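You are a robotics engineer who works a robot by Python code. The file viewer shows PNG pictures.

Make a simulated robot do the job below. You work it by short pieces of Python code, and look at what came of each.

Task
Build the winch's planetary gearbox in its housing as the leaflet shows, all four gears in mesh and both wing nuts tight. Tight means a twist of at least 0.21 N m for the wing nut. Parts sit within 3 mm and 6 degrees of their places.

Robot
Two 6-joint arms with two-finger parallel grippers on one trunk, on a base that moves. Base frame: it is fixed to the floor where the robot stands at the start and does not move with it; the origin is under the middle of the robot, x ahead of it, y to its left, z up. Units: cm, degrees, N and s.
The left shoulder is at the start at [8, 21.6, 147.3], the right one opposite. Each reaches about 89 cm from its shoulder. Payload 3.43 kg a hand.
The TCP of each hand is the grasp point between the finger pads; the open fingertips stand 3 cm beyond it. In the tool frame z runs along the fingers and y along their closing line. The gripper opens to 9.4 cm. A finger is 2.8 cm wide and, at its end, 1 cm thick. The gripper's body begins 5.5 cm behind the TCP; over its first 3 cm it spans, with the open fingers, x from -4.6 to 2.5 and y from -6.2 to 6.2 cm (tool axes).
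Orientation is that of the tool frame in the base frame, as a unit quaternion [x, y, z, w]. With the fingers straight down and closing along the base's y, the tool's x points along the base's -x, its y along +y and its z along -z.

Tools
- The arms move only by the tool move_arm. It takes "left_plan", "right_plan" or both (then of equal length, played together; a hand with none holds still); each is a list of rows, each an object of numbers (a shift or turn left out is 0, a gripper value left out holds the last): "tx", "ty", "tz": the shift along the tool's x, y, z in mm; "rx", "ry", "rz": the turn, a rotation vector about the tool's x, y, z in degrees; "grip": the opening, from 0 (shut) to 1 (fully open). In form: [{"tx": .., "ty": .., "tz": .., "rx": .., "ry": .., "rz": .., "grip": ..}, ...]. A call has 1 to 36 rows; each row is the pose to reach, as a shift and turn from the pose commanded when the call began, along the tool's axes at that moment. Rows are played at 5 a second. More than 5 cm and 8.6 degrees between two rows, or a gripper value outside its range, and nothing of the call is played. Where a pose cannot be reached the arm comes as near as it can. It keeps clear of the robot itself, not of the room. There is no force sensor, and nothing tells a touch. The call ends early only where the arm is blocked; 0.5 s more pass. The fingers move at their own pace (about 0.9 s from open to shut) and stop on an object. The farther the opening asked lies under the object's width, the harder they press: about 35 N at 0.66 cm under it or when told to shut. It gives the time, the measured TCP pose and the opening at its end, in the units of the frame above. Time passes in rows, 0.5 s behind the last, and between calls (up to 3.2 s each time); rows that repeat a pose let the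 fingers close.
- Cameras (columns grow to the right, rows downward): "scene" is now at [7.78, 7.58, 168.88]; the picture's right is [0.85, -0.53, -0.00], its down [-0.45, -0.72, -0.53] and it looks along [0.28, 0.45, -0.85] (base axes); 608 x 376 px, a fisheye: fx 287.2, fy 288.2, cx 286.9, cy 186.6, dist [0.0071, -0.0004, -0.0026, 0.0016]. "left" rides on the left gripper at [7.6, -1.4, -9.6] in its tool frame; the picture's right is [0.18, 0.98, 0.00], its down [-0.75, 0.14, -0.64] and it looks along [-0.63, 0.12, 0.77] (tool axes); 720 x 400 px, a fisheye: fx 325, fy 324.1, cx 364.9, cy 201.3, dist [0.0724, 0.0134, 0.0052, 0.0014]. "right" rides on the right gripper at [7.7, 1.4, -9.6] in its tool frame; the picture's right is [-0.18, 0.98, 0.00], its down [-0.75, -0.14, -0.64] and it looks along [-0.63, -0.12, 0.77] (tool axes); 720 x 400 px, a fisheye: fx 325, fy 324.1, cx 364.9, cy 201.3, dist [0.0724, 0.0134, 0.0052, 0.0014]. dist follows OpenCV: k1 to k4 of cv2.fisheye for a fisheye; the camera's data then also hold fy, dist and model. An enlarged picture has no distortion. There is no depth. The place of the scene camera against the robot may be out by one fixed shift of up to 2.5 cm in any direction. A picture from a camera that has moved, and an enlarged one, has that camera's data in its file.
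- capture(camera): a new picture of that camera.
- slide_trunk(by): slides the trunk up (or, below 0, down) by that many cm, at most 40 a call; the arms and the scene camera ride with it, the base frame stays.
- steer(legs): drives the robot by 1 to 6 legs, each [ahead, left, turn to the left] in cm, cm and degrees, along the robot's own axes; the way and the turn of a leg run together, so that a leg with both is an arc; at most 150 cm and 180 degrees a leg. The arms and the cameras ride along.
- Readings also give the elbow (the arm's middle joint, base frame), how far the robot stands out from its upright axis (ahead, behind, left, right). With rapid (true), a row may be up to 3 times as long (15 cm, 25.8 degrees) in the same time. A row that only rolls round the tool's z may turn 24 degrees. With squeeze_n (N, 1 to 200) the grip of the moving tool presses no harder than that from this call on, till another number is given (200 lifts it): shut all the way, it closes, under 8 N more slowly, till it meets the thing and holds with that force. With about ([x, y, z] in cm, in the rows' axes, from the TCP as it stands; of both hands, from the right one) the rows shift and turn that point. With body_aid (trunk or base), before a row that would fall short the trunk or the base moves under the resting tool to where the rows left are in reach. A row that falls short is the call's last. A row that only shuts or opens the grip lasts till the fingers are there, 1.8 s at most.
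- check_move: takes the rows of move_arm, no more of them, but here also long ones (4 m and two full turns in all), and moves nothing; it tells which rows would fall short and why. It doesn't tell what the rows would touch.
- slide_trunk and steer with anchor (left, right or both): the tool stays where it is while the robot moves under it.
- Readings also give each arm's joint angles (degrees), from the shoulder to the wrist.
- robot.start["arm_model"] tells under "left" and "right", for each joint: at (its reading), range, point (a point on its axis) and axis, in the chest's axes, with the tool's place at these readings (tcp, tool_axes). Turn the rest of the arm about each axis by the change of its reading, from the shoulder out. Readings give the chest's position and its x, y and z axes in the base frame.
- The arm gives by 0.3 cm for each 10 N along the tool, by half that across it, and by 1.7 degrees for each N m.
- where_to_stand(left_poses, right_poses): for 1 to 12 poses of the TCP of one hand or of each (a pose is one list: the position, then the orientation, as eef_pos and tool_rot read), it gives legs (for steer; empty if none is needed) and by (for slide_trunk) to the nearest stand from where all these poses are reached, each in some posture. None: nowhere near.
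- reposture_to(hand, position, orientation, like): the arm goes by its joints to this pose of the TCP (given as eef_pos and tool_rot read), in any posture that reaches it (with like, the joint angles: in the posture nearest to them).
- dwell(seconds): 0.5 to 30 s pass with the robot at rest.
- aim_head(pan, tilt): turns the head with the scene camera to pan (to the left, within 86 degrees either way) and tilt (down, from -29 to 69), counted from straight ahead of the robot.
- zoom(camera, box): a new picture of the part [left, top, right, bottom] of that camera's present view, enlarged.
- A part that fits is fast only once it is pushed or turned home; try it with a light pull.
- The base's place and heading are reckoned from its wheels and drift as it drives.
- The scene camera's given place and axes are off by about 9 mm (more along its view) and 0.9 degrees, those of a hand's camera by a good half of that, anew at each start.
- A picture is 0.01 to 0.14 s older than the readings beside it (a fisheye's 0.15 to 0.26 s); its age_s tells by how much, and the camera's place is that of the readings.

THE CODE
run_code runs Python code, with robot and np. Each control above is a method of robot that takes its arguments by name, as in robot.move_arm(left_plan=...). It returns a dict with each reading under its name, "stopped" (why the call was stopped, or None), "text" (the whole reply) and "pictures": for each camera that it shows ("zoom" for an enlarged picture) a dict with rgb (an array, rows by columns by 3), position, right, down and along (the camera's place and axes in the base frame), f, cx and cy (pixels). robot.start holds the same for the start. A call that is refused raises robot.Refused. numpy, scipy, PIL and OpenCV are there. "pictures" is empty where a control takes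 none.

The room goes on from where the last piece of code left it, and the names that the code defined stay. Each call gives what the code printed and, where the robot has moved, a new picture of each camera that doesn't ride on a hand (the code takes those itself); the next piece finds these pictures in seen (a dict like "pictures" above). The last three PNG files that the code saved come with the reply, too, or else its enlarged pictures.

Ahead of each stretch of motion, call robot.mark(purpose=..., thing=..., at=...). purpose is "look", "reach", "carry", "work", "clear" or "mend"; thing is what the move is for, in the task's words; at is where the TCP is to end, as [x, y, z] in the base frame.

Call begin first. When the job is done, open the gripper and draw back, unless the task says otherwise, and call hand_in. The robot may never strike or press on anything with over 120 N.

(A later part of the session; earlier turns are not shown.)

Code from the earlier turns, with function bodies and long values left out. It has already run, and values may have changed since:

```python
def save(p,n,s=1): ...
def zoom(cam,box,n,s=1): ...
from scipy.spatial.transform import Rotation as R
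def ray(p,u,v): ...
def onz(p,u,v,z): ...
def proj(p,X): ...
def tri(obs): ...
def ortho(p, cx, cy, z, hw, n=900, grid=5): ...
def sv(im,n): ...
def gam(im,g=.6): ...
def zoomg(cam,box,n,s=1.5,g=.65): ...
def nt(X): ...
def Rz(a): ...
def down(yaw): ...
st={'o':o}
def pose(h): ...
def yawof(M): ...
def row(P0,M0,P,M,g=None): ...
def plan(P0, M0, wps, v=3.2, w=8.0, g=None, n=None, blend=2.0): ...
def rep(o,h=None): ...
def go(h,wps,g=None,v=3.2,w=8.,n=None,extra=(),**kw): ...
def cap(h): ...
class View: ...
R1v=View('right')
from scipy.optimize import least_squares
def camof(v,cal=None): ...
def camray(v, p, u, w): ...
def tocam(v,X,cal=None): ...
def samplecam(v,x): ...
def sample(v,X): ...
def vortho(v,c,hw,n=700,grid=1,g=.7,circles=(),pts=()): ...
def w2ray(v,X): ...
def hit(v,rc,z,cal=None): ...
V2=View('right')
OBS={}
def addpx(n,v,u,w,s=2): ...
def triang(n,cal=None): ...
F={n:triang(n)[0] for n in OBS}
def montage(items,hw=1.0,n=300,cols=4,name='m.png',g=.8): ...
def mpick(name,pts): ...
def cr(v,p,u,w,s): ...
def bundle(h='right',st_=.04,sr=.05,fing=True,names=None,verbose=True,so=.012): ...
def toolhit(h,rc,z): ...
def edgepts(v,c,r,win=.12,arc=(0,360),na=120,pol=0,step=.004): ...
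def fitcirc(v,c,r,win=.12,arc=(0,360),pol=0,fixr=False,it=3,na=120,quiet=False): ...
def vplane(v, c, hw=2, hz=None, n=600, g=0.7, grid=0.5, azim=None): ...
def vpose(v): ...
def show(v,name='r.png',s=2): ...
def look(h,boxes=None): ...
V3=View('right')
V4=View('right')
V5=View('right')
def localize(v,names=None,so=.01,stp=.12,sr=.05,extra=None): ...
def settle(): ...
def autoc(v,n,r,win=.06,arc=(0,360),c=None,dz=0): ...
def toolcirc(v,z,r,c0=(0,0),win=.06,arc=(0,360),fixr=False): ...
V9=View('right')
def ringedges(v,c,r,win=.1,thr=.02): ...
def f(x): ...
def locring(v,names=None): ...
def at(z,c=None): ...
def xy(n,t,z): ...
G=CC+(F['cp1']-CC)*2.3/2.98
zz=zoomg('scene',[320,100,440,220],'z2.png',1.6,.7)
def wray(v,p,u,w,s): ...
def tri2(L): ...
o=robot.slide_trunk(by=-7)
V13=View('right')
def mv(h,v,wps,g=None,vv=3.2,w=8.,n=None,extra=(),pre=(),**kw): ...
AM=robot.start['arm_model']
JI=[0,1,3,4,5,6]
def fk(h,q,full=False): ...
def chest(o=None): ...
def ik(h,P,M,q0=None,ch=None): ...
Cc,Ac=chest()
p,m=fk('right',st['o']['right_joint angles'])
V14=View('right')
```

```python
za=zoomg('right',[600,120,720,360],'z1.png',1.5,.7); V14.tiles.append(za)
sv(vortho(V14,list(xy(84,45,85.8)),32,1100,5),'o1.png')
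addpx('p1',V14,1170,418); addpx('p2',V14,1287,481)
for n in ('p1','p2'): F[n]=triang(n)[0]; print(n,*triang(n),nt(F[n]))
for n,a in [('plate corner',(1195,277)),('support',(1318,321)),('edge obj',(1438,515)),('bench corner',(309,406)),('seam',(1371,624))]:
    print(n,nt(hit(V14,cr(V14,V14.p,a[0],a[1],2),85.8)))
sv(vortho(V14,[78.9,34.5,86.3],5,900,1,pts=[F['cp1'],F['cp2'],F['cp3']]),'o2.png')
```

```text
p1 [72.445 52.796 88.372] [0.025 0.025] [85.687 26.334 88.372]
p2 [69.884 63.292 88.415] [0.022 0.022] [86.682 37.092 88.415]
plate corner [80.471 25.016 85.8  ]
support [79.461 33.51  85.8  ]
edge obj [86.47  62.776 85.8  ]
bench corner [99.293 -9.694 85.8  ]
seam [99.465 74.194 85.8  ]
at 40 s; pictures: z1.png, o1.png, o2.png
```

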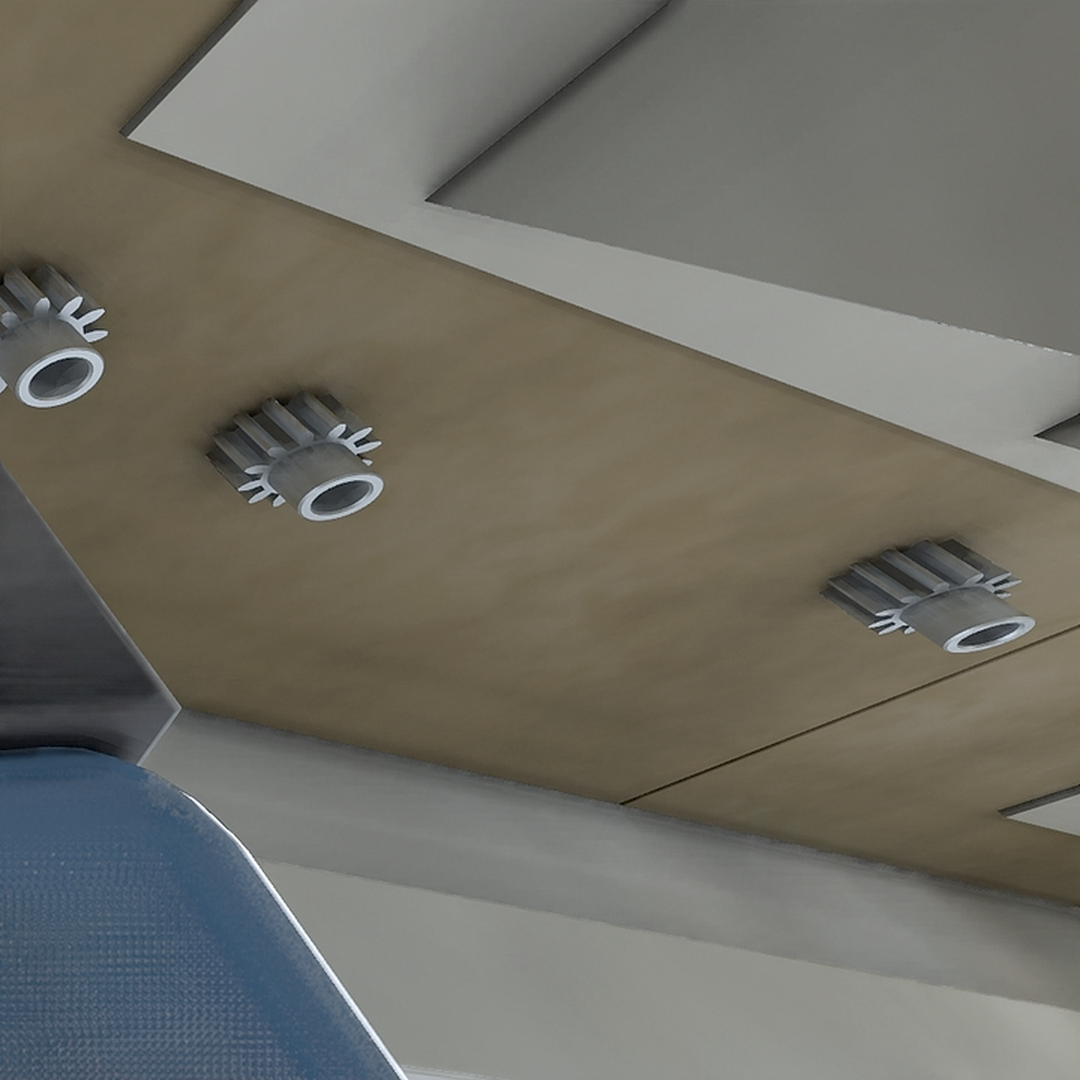

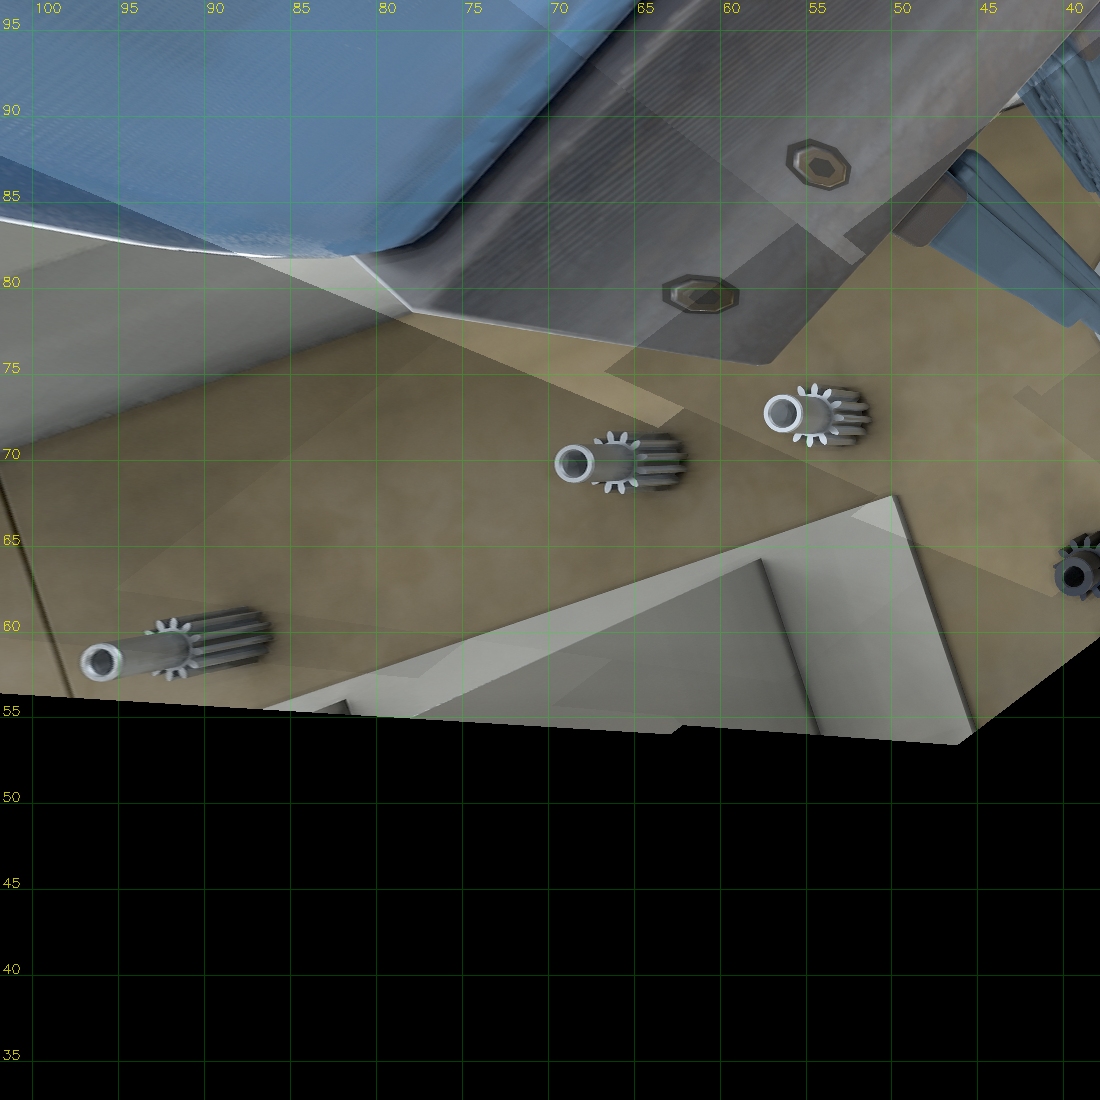

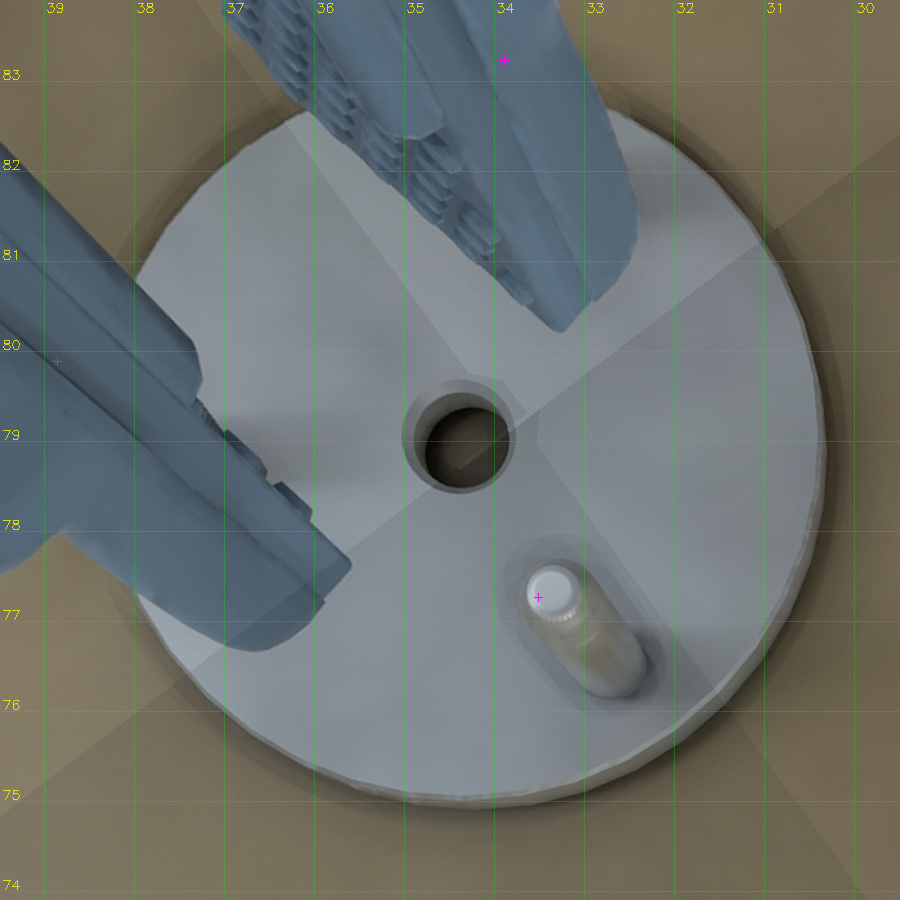

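```python
OBS.setdefault('p3',{})[V14]=cr(V14,za,988,633,1.5); F['p3']=hit(V14,OBS['p3'][V14],88.39); print(F['p3'],nt(F['p3']))
pc,_=fitcirc(V14,hit(V14,w2ray(V14,np.array([77.33,33.37,86.3])),89.02),.24,.06); 
hc,_=fitcirc(V14,[79.05,34.38,86.3],.62,.06); oc,_=fitcirc(V14,[79.05,34.38,86.3],3.98,.08,arc=(150,300))
OBS['cp1'][V14]=w2ray(V14,pc); print(triang('cp1'))
u=hc-pc; u[2]=0; print(np.linalg.norm(u)); u/=np.linalg.norm(u); psi=np.degrees(np.arctan2(u[1],u[0]))
G=pc+0.7*u; G[2]=89.9; print(G,psi)
mv('right',V14,[(G+[0,0,3.6],down(psi)),(G,down(psi))],vv=1.4,w=6); settle()
V15=View('right'); show(V15)
sv(vortho(V15,[78.9,34.5,86.3],5,900,1,pts=[pc,F['cp2'],F['cp3']]),'o2.png')
```

```text
[59.805 87.472 88.39 ] [85.025 63.236 88.39 ]
circle [76.443 32.726 89.02 ] r 0.222 inl 0.74 mad 0.0059
circle [79.048 34.399 86.3  ] r 0.636 inl 0.98 mad 0.0002
circle [79.018 34.336 86.3  ] r 3.980 inl 0.71 mad 0.0079
(array([76.446, 32.809, 88.99 ]), array([0.039, 0.036, 0.074]))
3.0958742930553975
[77.032 33.104 89.9  ] 32.71883367846057
right [77.11 33.03 89.78] yaw 32.99 z-axis [ 0.03 -0.11] grip 2.04 j [1.8, 44.4, 0.0, 40.0, -0.1, -84.4, -16.7]
t 41.4 stopped None chest z 140.34
at 42 s; pictures: scene, r.png, o2.png
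```

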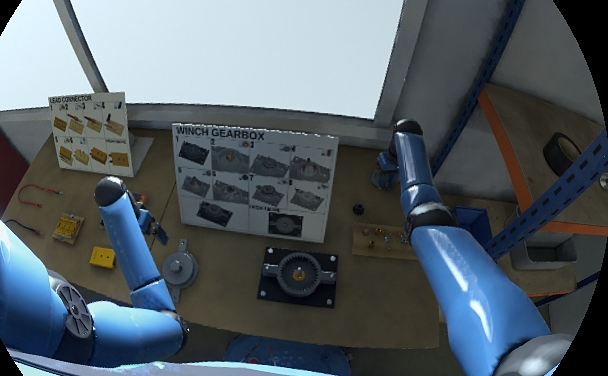

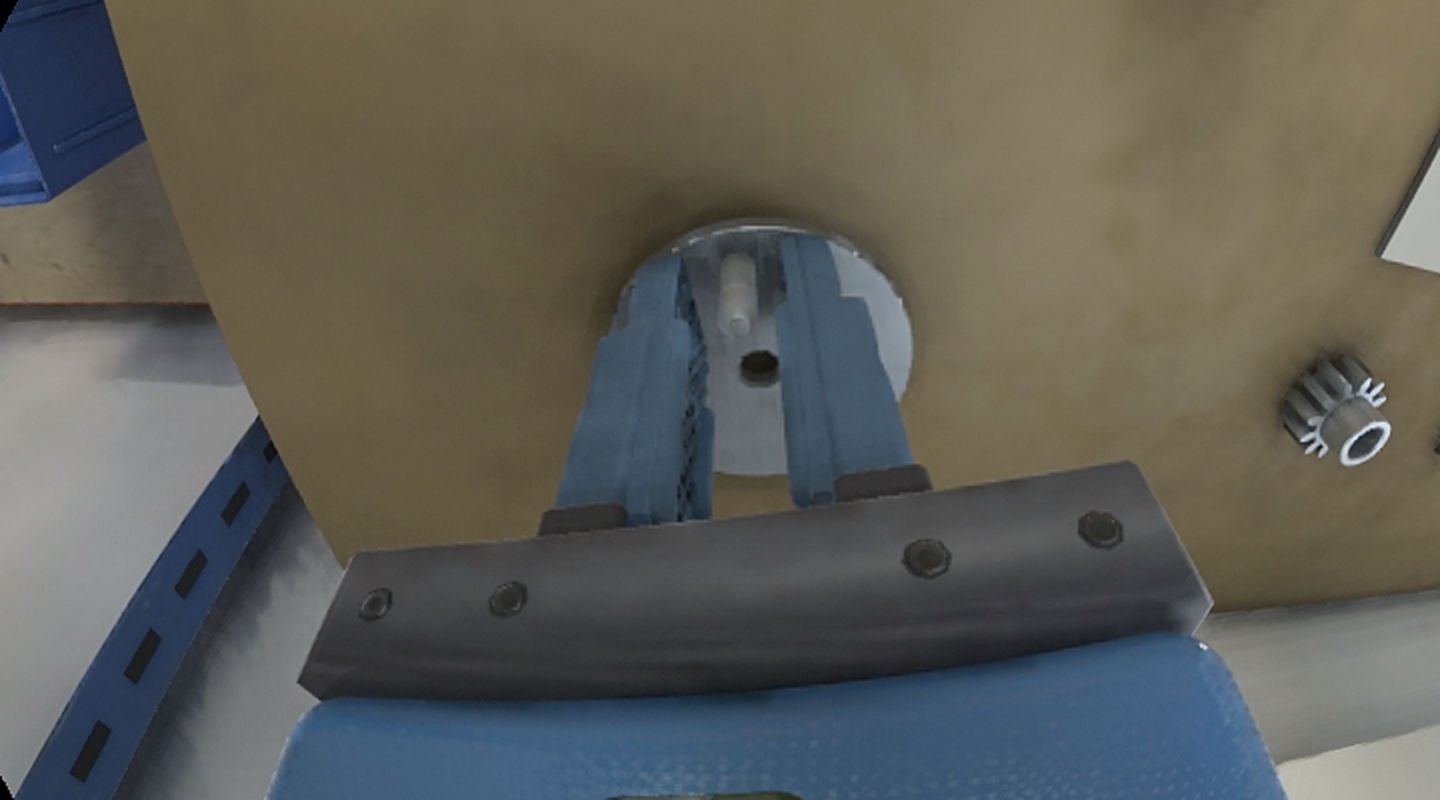

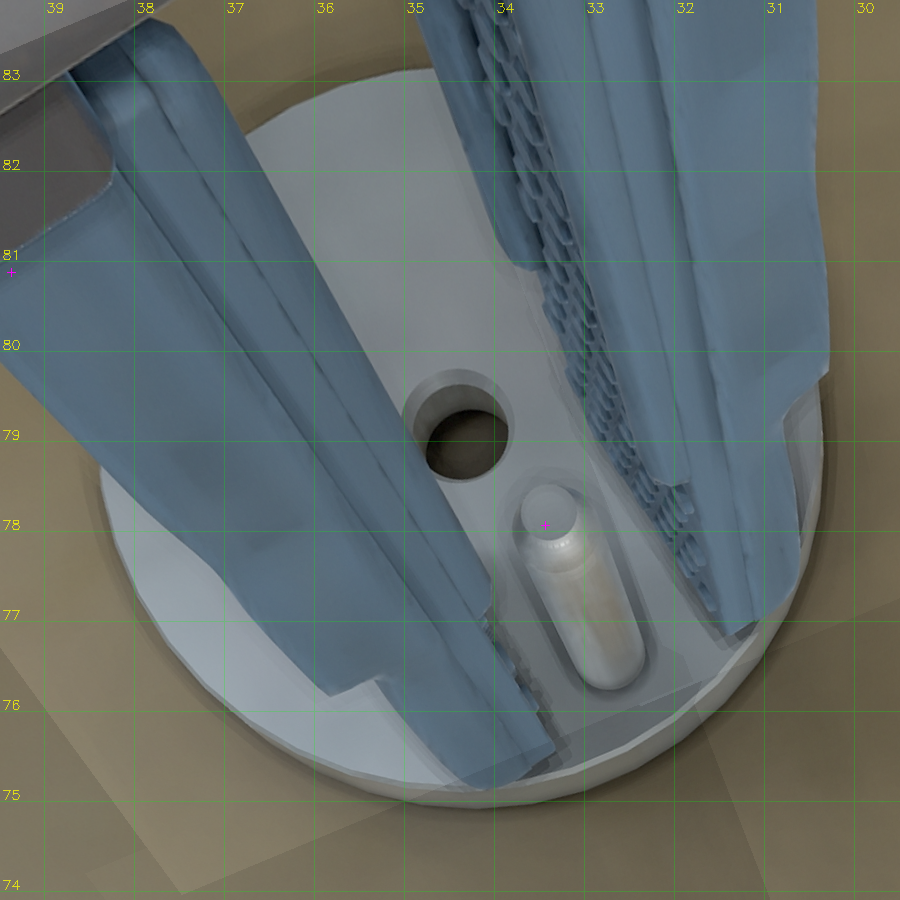

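```python
P,M=vpose(V15)
for z in (86.2,86.3,86.4):
    a,_=fitcirc(V14,[79.05,34.38,z],.63,.08,quiet=True); b,r2=fitcirc(V15,[79.15,34.42,z],.63,.08,quiet=True); print(z,a,_,b,r2)
pc2,_=fitcirc(V15,hit(V15,w2ray(V15,np.array([78.2,33.4,86.3])),89.02),.24,.04)
print('pin in tool',M.T@(pc2-P),'hole',M.T@(fitcirc(V15,[79.15,34.42,86.3],.63,.08)[0]-P))
q=M.T@(pc2-P)
o=robot.move_arm(right_plan=[dict(ty=q[1]*10,grip=0.)],squeeze_n=200); rep(o,'right'); settle()
BX=[[300,90,470,260]]
V16=View('right',False,BX)
robot.mark(purpose='carry',thing='carrier',at=list(at(97.3)))
o=robot.move_arm(right_plan=[dict(tz=-3),dict(tz=-8),dict(tz=-12)]); rep(o,'right'); settle()
V17=View('right',False,BX)
sv(np.hstack([gam(V16.tiles[0]['rgb']),gam(V17.tiles[0]['rgb'])]),'z1.png')
```

```text
86.2 [79.088 34.429 86.2  ] 0.6386003752222572 [79.166 34.414 86.2  ] 0.5341708221475141
86.3 [79.048 34.399 86.3  ] 0.6356509888597697 [79.188 34.414 86.3  ] 0.6180371285405896
86.4 [79.033 34.395 86.4  ] 0.6115532893411063 [79.12  34.382 86.4  ] 0.6136957323646028
circle [76.557 32.698 89.02 ] r 0.249 inl 0.99 mad 0.0003
circle [79.188 34.414 86.3  ] r 0.618 inl 0.77 mad 0.0075
pin in tool [0.607 0.026 0.899] hole [-2.532  0.034  3.622]
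right [77.13 33.05 89.76] yaw 32.99 z-axis [ 0.03 -0.11] grip 0.71 j [1.8, 44.4, 0.0, 39.9, -0.1, -84.3, -16.7]
t 42.9 stopped None chest z 140.34
right [76.98 33.16 91.08] yaw 32.99 z-axis [ 0.07 -0.22] grip 0.71 j [1.6, 43.7, 0.0, 43.5, -0.2, -87.3, -16.5]
t 44.4 stopped None chest z 140.34
at 45 s; pictures: scene, z1.png
```

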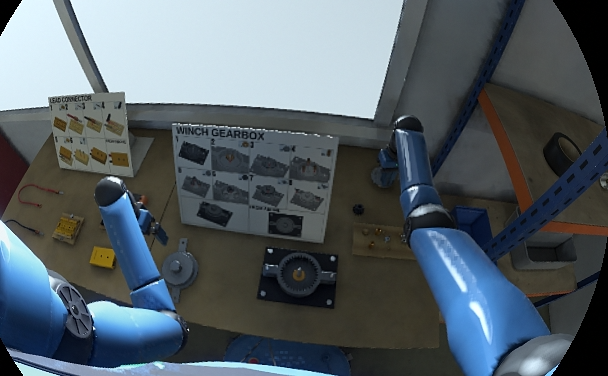

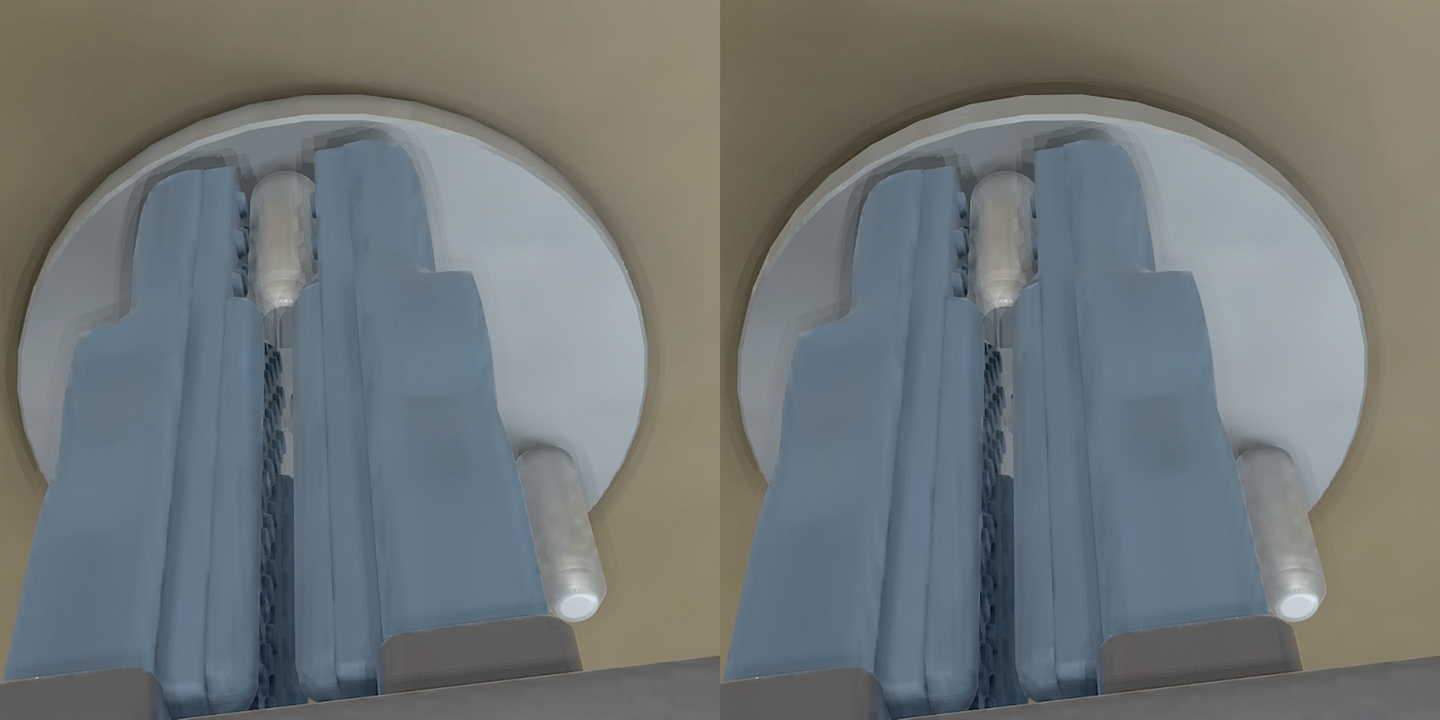

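```python
r3=cr(V17,V17.tiles[0],1297-720,607,1); r1=w2ray(V15,pc2)
for z in (0.7,0.8,0.9,1.0,1.1):
    a=toolhit('right',r1,z); a[1]-=.02; b=toolhit('right',r3,z); d=b-a; L=np.linalg.norm(d)
    mid=(a+b)/2; nrm=np.array([-d[1],d[0],0])/L; c=mid+nrm*np.sign(-nrm[1])*L/(2*np.sqrt(3)); print(z,a,b,'L %.3f'%L,'centre',c)
# silhouette of the disc, sides and near edge
P,M=vpose(V17)
for z in (3.4,3.5,3.6,3.7):
    print(z,toolcirc(V17,z,3.95,(-2.42,0.03),.15,arc=(95,330)),toolhit('right',w2ray(V15,np.array([79.188,34.414,86.3])),z))
cc=P+M@np.array([-2.42,.02,3.5])
sv(vortho(V17,cc,4.6,1000,0,circles=[(cc,4.0),(cc,3.95),(cc-[0,0,.45],4.0)]),'o1.png')
```

```text
0.7 [0.736 0.028 0.7  ] [-3.661  2.64   0.7  ] L 5.115 centre [-2.217  0.065  0.7  ]
0.8 [0.671 0.017 0.8  ] [-3.767  2.654  0.8  ] L 5.163 centre [-2.309  0.054  0.8  ]
0.9 [0.606 0.005 0.9  ] [-3.874  2.667  0.9  ] L 5.211 centre [-2.402  0.043  0.9  ]
1.0 [ 0.542 -0.006  1.   ] [-3.98  2.68  1.  ] L 5.259 centre [-2.494  0.032  1.   ]
1.1 [ 0.477 -0.017  1.1  ] [-4.086  2.693  1.1  ] L 5.307 centre [-2.587  0.021  1.1  ]
3.4 (array([-2.374,  0.021,  3.4  ]), np.float64(3.9559245846061817)) [-2.366  0.054  3.4  ]
3.5 (array([-2.45 ,  0.013,  3.5  ]), np.float64(3.9853485128316724)) [-2.441  0.045  3.5  ]
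3.6 (array([-2.46 ,  0.018,  3.6  ]), np.float64(4.024704877079159)) [-2.515  0.036  3.6  ]
3.7 (array([-2.534,  0.009,  3.7  ]), np.float64(4.0535002101713475)) [-2.59   0.027  3.7  ]
at 45 s; pictures: o1.png
```

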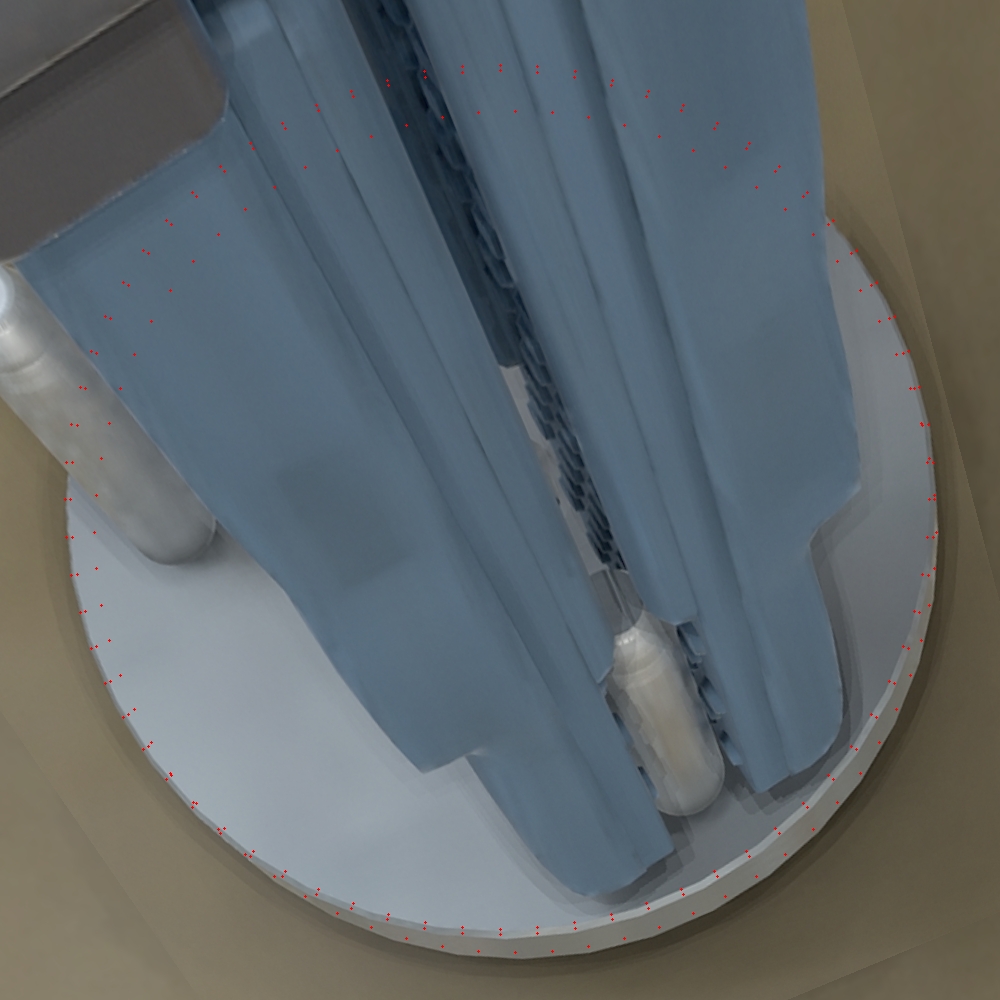

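```python
CH=np.array([-2.38,0.03,0])
Mc=down(4); Tc=at(96.85)-Mc@CH; print(Tc)
robot.mark(purpose='carry',thing='carrier',at=list(Tc))
o=robot.slide_trunk(by=5); rep(o,'right')
mv('right',pose('right'),[(xy(62,13,97.3),down(18)),(xy(52,21,97.5),down(9)),(Tc+[.5,-1.5,.6],Mc),(Tc,Mc)],vv=2.9); settle()
V18=View('right'); show(V18)
```

```text
[35.731 45.406 96.85 ]
right [76.91 33.22 96.  ] yaw 32.99 z-axis [ 0.07 -0.22] grip 0.71 j [1.7, 43.5, 0.0, 44.8, -0.2, -88.4, -16.5]
t 46.1 stopped None chest z 144.91
right [35.82 45.53 97.04] yaw 3.78 z-axis [-0.23 -0.12] grip 0.71 j [-43.4, -2.2, 0.0, 115.0, 0.1, -112.9, 57.8]
t 50.1 stopped None chest z 144.94
at 51 s; pictures: scene, r.png
```

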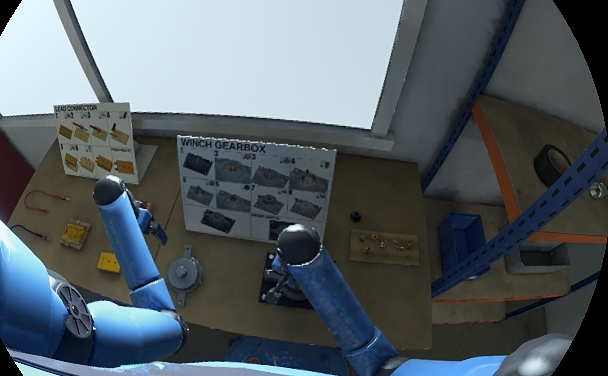

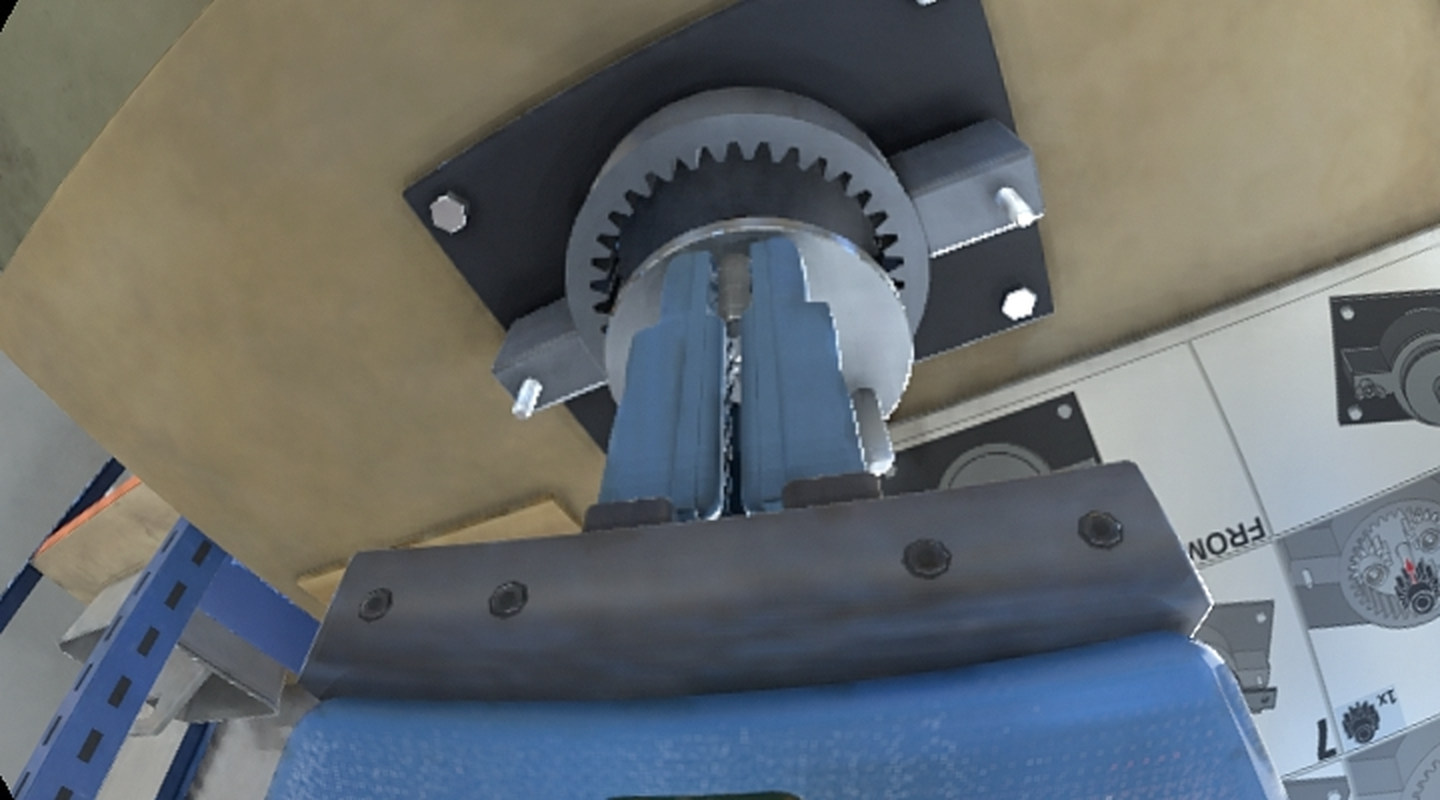

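```python
montage([(n,V18,F[n]) for n in ['boltB','boltC','boltD','studR','studL']]+[('boltC',V13,F['boltC']),('boltA',V13,F['boltA']),('studR',V13,F['studR']),('b1',V13,F['b1']),('b2',V13,F['b2']),('sun',V13,triang('sun')[0])],name='m1.png',cols=4)
zz=robot.zoom(camera='right',box=BX[0])['pictures']['zoom']
sv(np.hstack([gam(V17.tiles[0]['rgb']),gam(zz['rgb'])]),'z1.png')
```

```text
at 51 s; pictures: m1.png, z1.png
```

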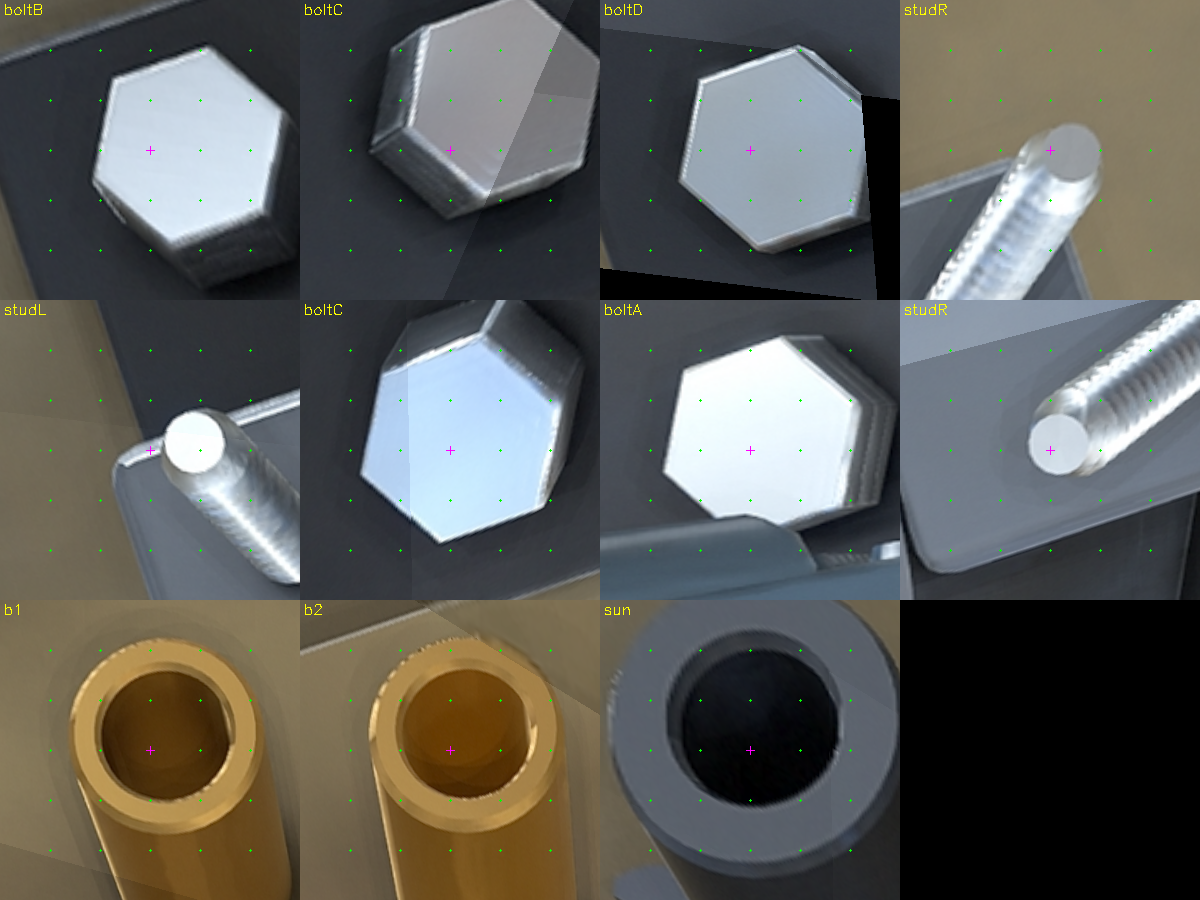

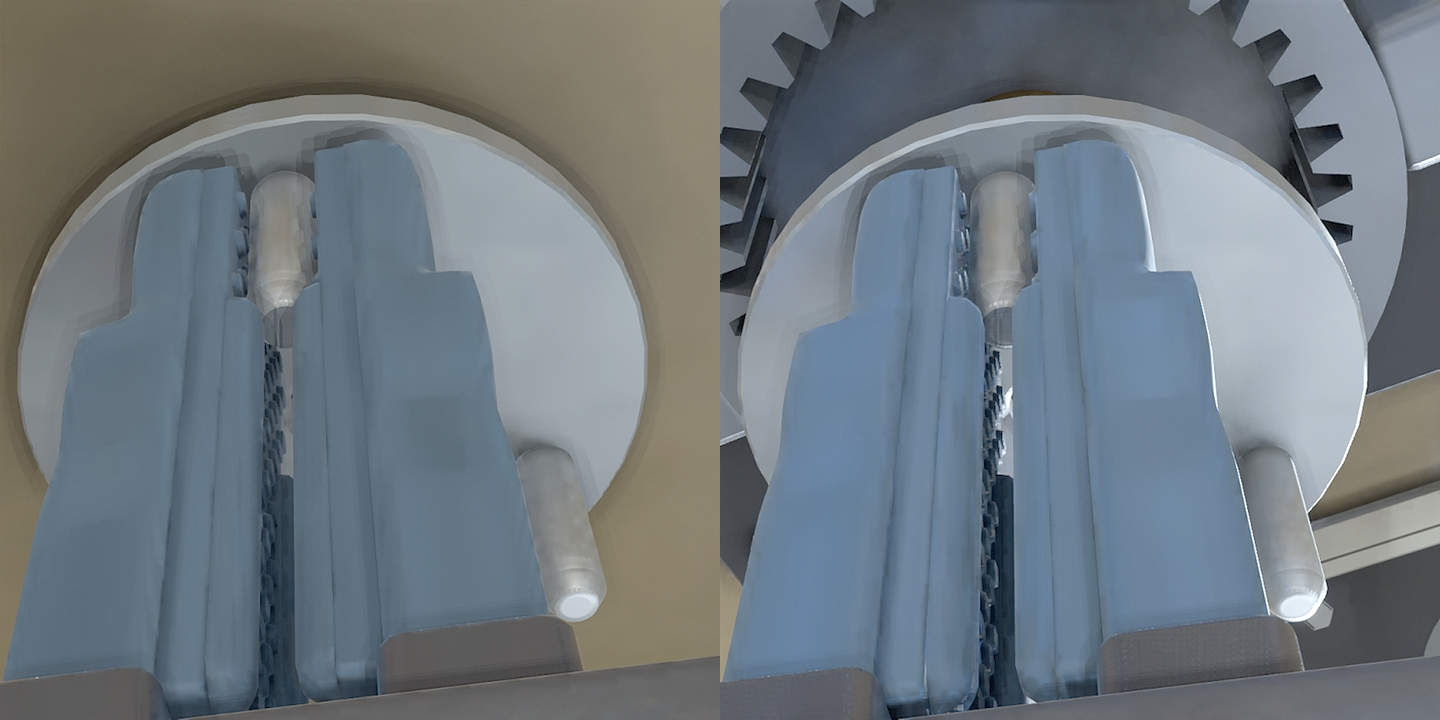

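```python
mpick('m1.png',[(189,144),(506,95),(777,148),(1069,153),(194,441),(461,439),(761,437),(1058,444),(163,731),(463,729),(753,717)])
OBS['boltD'][V4]=w2ray(V4,hit(V4,OBS['boltD'][V4],86.8))
items,hw,n,cols=st['m1.png']
montage([('boltD',V4,hit(V4,OBS['boltD'][V4],86.85)),('sun',V4,triang('sun')[0]),('sun',V5,triang('sun')[0]),('sun',V14,triang('sun')[0])],hw=1.2,name='m2.png')
names=['washer','b1','b2','boltA','boltB','boltC','studR','studL','shaft','w2','peg','cp1','cp2','cp3']
old=F['shaft'].copy()
bundle(st_=.08,sr=.06,names=names)
E={v:ringedges(v,F['ring'],5.6,.2) for v in (R1v,V2,V4,V9,V18)}
s=least_squares(f,[38.1,45.6,89.66,5.6],loss='cauchy',f_scale=.01); print('ring',s.x,np.median(abs(s.fun)),[len(e) for e in E.values()],'studs mid',(F['studR']+F['studL'])/2,np.linalg.norm(F['studR']-F['studL']))
P,M=vpose(V18); print(P,yawof(M),np.degrees(M[:2,2]),'shaft in tool',M.T@(F['shaft']-P))
for z in (0.8,0.9,1.0):
    a=toolhit('right',r1,z); a[1]-=.02; b=toolhit('right',r3,z); d=b-a; L=np.linalg.norm(d)
    mid=(a+b)/2; nrm=np.array([-d[1],d[0],0])/L; c=mid+nrm*np.sign(-nrm[1])*L/(2*np.sqrt(3)); print(z,a,b,'L %.3f'%L,'centre',c)
```

```text
cost 29.8 cal [-0.179  0.254 -0.218  0.034 -0.311 -0.257] sd [0.03  0.028 0.082 0.064 0.098 0.09 ] fp [1.39  0.064] tool shift [-0.021 -0.186 -0.33 ]
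 view 6.5 [ 0.036 -0.137  0.011  0.025  0.017 -0.023]
 view 8.7 [ 0.034  0.094 -0.019  0.022 -0.029 -0.02 ]
 view 10.3 [-0.05  -0.032  0.02   0.022  0.041  0.05 ]
 view 14.4 [ 0.025 -0.031 -0.022 -0.078 -0.077 -0.018]
 view 17.1 [-0.011 -0.148  0.139 -0.011  0.06  -0.026]
 view 18.1 [ 0.088  0.021 -0.124 -0.005 -0.011 -0.008]
 view 26.8 [ 0.016  0.017 -0.07  -0.006 -0.022  0.051]
 view 36.4 [-0.085  0.058 -0.057  0.012  0.005 -0.011]
 view 39.7 [-0.038  0.069  0.005  0.012  0.006  0.005]
 view 50.6 [-0.015  0.088  0.118 -0.001 -0.004 -0.001]
  washer [57.951 33.67  87.929] sd [0.039 0.045 0.081] res [0.008 0.009 0.006]
  b1 [54.559 30.937 88.9  ] sd [0.037 0.043 0.077] res [0.015 0.004 0.006 0.008 0.008 0.008 0.008]
  b2 [59.123 30.455 88.918] sd [0.043 0.046 0.082] res [0.011 0.003 0.006 0.006 0.009 0.004 0.005]
  boltA [46.543 39.314 86.996] sd [0.032 0.039 0.074] res [0.008 0.006 0.001 0.011 0.007 0.01 ]
  boltB [41.082 55.407 86.984] sd [0.047 0.058 0.08 ] res [0.006 0.011 0.008 0.007]
  boltC [35.16  35.462 86.973] sd [0.045 0.047 0.075] res [0.004 0.007 0.004 0.004]
  studR [40.753 37.694 91.373] sd [0.036 0.041 0.073] res [0.007 0.004 0.013 0.007 0.007]
  studL [35.493 53.219 91.378] sd [0.05  0.058 0.077] res [0.005 0.005 0.009 0.007 0.01 ]
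  shaft [38.117 45.494 92.565] sd [0.042 0.048 0.076] res [0.002 0.002]
  w2 [55.29  35.22  86.922] sd [0.036 0.043 0.078] res [0.009 0.012 0.003]
  peg [60.227 28.649 87.059] sd [0.08  0.056 0.208] res [0.002 0.002]
  cp1 [76.354 32.754 89.158] sd [0.092 0.072 0.119] res [0.004 0.003 0.002]
  cp2 [81.487 33.08  89.173] sd [0.155 0.083 0.134] res [0.003 0.003]
  cp3 [78.58  37.356 89.204] sd [0.133 0.09  0.127] res [0.002 0.002]
  finger 9.42 [ 1.372 -4.762  3.   ]
  finger 9.42 [-1.413 -4.795  3.   ]
  finger 9.42 [1.411 4.764 3.   ]
  finger 9.42 [-1.46   4.781  3.   ]
  finger 4.62 [ 1.386 -2.38   3.   ]
  finger 4.62 [-1.299 -2.348  3.   ]
  finger 4.62 [1.401 2.399 3.   ]
ring [38.123 45.455 89.791  5.599] 0.003564042615324503 [166, 223, 209, 203, 176] studs mid [38.123 45.456 91.376] 16.39125418841842
[35.789 45.498 96.986] 3.80896816567289 [-0.026 -0.09 ] shaft in tool [-2.325 -0.152  4.421]
0.8 [0.67  0.015 0.8  ] [-3.802  2.674  0.8  ] L 5.203 centre [-2.333  0.054  0.8  ]
0.9 [0.606 0.004 0.9  ] [-3.908  2.687  0.9  ] L 5.251 centre [-2.426  0.043  0.9  ]
1.0 [ 0.541 -0.007  1.   ] [-4.014  2.7    1.   ] L 5.299 centre [-2.519  0.032  1.   ]
at 51 s; pictures: m2.png
```

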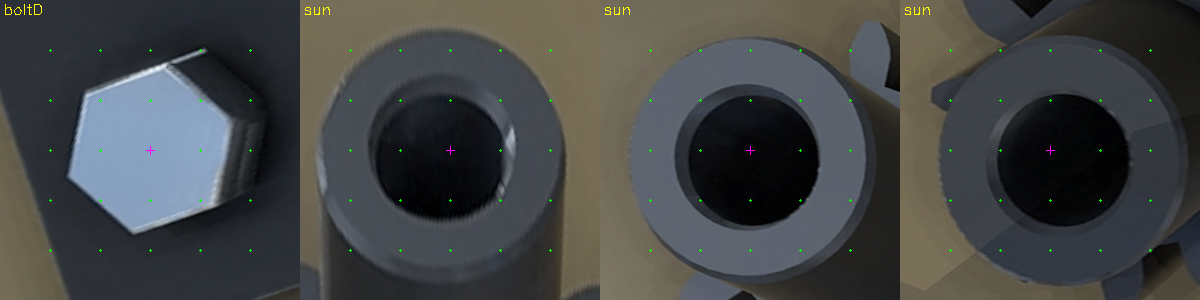

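```python
mpick('m2.png',[(150,149),(440,148),(745,158),(1057,156)])
F['boltD']=triang('boltD')[0]; F['sun']=triang('sun')[0]; print(triang('boltD'),triang('sun'))
F['ring']=s.x[:3].copy(); RR=5.6; AX=F['ring']*[1,1,0]; F['shaft'][:2]=AX[:2]
CH=np.array([-2.32,0.055,0])
P0,M0=vpose(V18); Mc=down(yawof(M0))
mv('right',V18,[(at(96.75)-Mc@CH,M0),(at(96.3)-Mc@CH,M0)],n=2); settle()
def autopts(v,spec):
    for n,r_ in spec:
        c,rr=fitcirc(v,F[n],r_,.12,quiet=True,na=60)
        if abs(rr-r_)<.03 and len(st['edge'])>35: OBS[n][v]=w2ray(v,c)
        else: print('skip',n,rr,len(st['edge']))
def lookring(h='right',boxes=None,studs=True):
    v=View(h,False,boxes or [[230,0,370,140],[360,0,500,140],[230,100,370,240],[360,100,500,240],[470,40,610,180]])
    locring(v,[])
    return v
V19=lookring(); P,M=vpose(V19); print('axis-hole in tool',M.T@(at(92.4)-P)-CH)
```

```text
(array([29.716, 51.542, 87.11 ]), array([0.017, 0.017])) (array([64.208, 38.166, 88.407]), array([0.043, 0.076, 0.073, 0.072]))
right [35.8  45.25 96.3 ] yaw 3.78 z-axis [-0.23 -0.12] grip 0.71 j [-43.2, -2.8, 0.0, 114.3, 0.1, -111.6, 57.5]
t 51.3 stopped None chest z 144.94
loc d [-0.088 -0.006 -0.073  0.017 -0.015 -0.   ] sd [0.012 0.016 0.011] cost 6.2 TCP [35.809 45.234 96.271] yaw 3.85 tilt [-0.129 -0.124] reading [35.79 45.25 96.32]
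ring pts 185
[ 8  9 20 20 16 19 19 18 20 17  7 12]
axis-hole in tool [-0.013  0.018  3.866]
at 52 s; pictures: scene, 356_zoom.png, 357_zoom.png, 358_zoom.png
```

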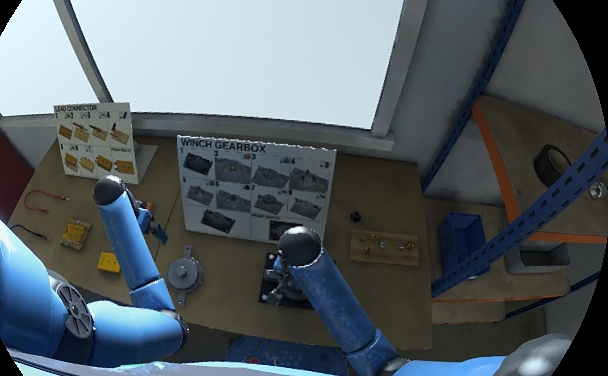

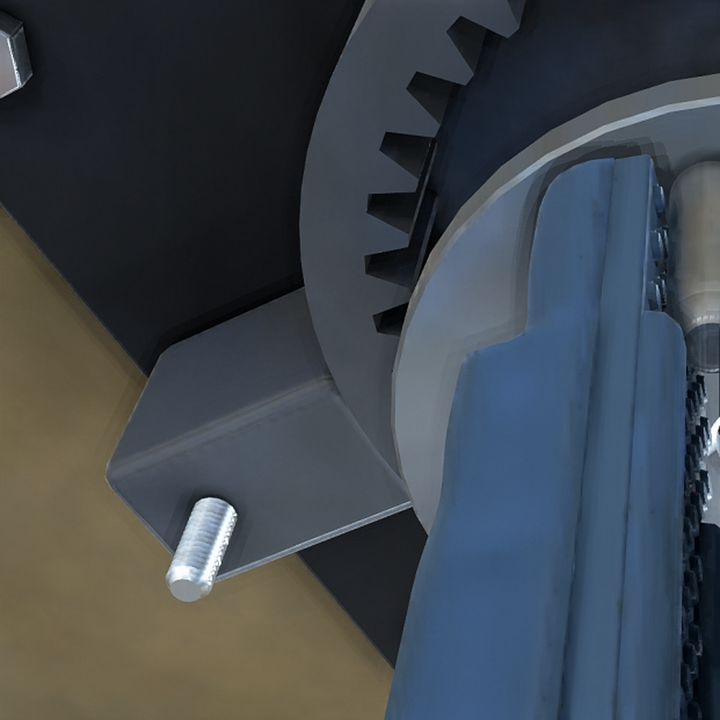

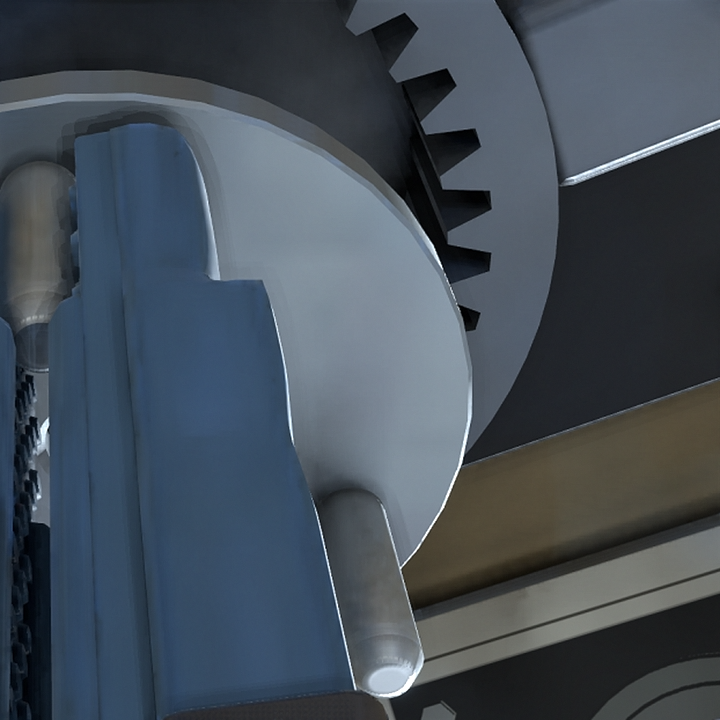

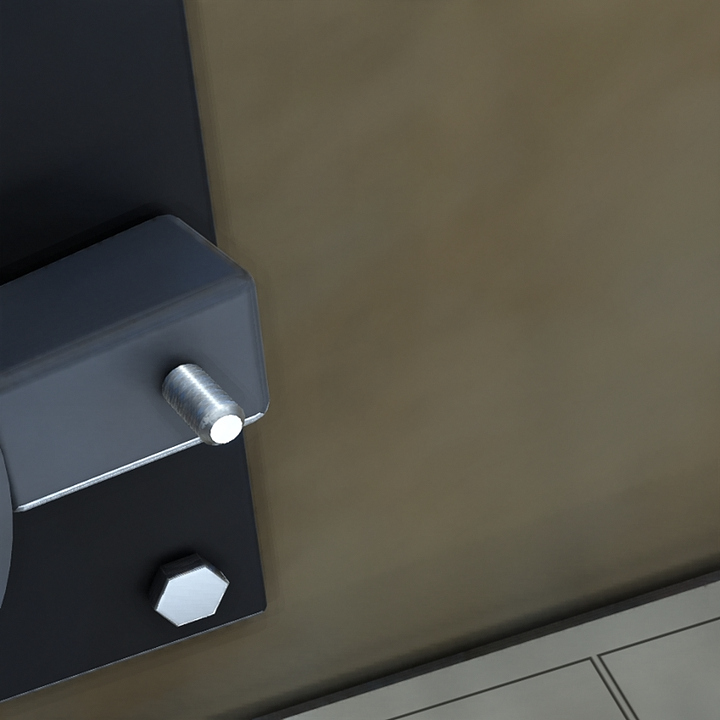

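```python
def ringedges(v,c,r,win=.1):
    c2,r2=fitcirc(v,c,r,win,na=240,quiet=True)
    Q,s=edgepts(v,c2,r2,.06,(0,360),240); e=np.hypot(*(Q[:,:2]-c2[:2]).T)-r2
    ok=(abs(e)<.02)&(s>1.0); ok=np.convolve(np.r_[ok[-3:],ok,ok[:3]].astype(int),np.ones(7),'valid')>=6.5
    st['edge']=Q[ok]; return w2ray(v,Q[ok])
P0,M0=vpose(V19); Mc=down(yawof(M0))
mv('right',V19,[(at(95.2)-Mc@CH,M0),(at(91.42)-Mc@CH,M0)],vv=.6); settle()
V20=lookring(boxes=[[210,40,370,200],[360,40,520,200],[210,180,370,340],[360,180,520,340]])
zz=robot.zoom(camera='right',box=BX[0])['pictures']['zoom']
sv(np.hstack([gam(V17.tiles[0]['rgb']),gam(zz['rgb'])]),'z1.png')
```

```text
right [35.85 45.28 91.7 ] yaw 3.78 z-axis [-0.11 -0.12] grip 0.71 j [-43.2, -4.0, 0.0, 107.0, 0.0, -103.1, 57.6]
t 54.1 stopped None chest z 145.02
loc d [ 0.015 -0.036  0.018 -0.01  -0.003 -0.001] sd [0.009 0.013 0.01 ] cost 1.3 TCP [35.821 45.297 91.624] yaw 3.76 tilt [ 0.047 -0.031] reading [35.85 45.28 91.7 ]
ring pts 132
[ 0  3 13 20 13 19 14 12 20 18  0  0]
at 55 s; pictures: scene, z1.png
```

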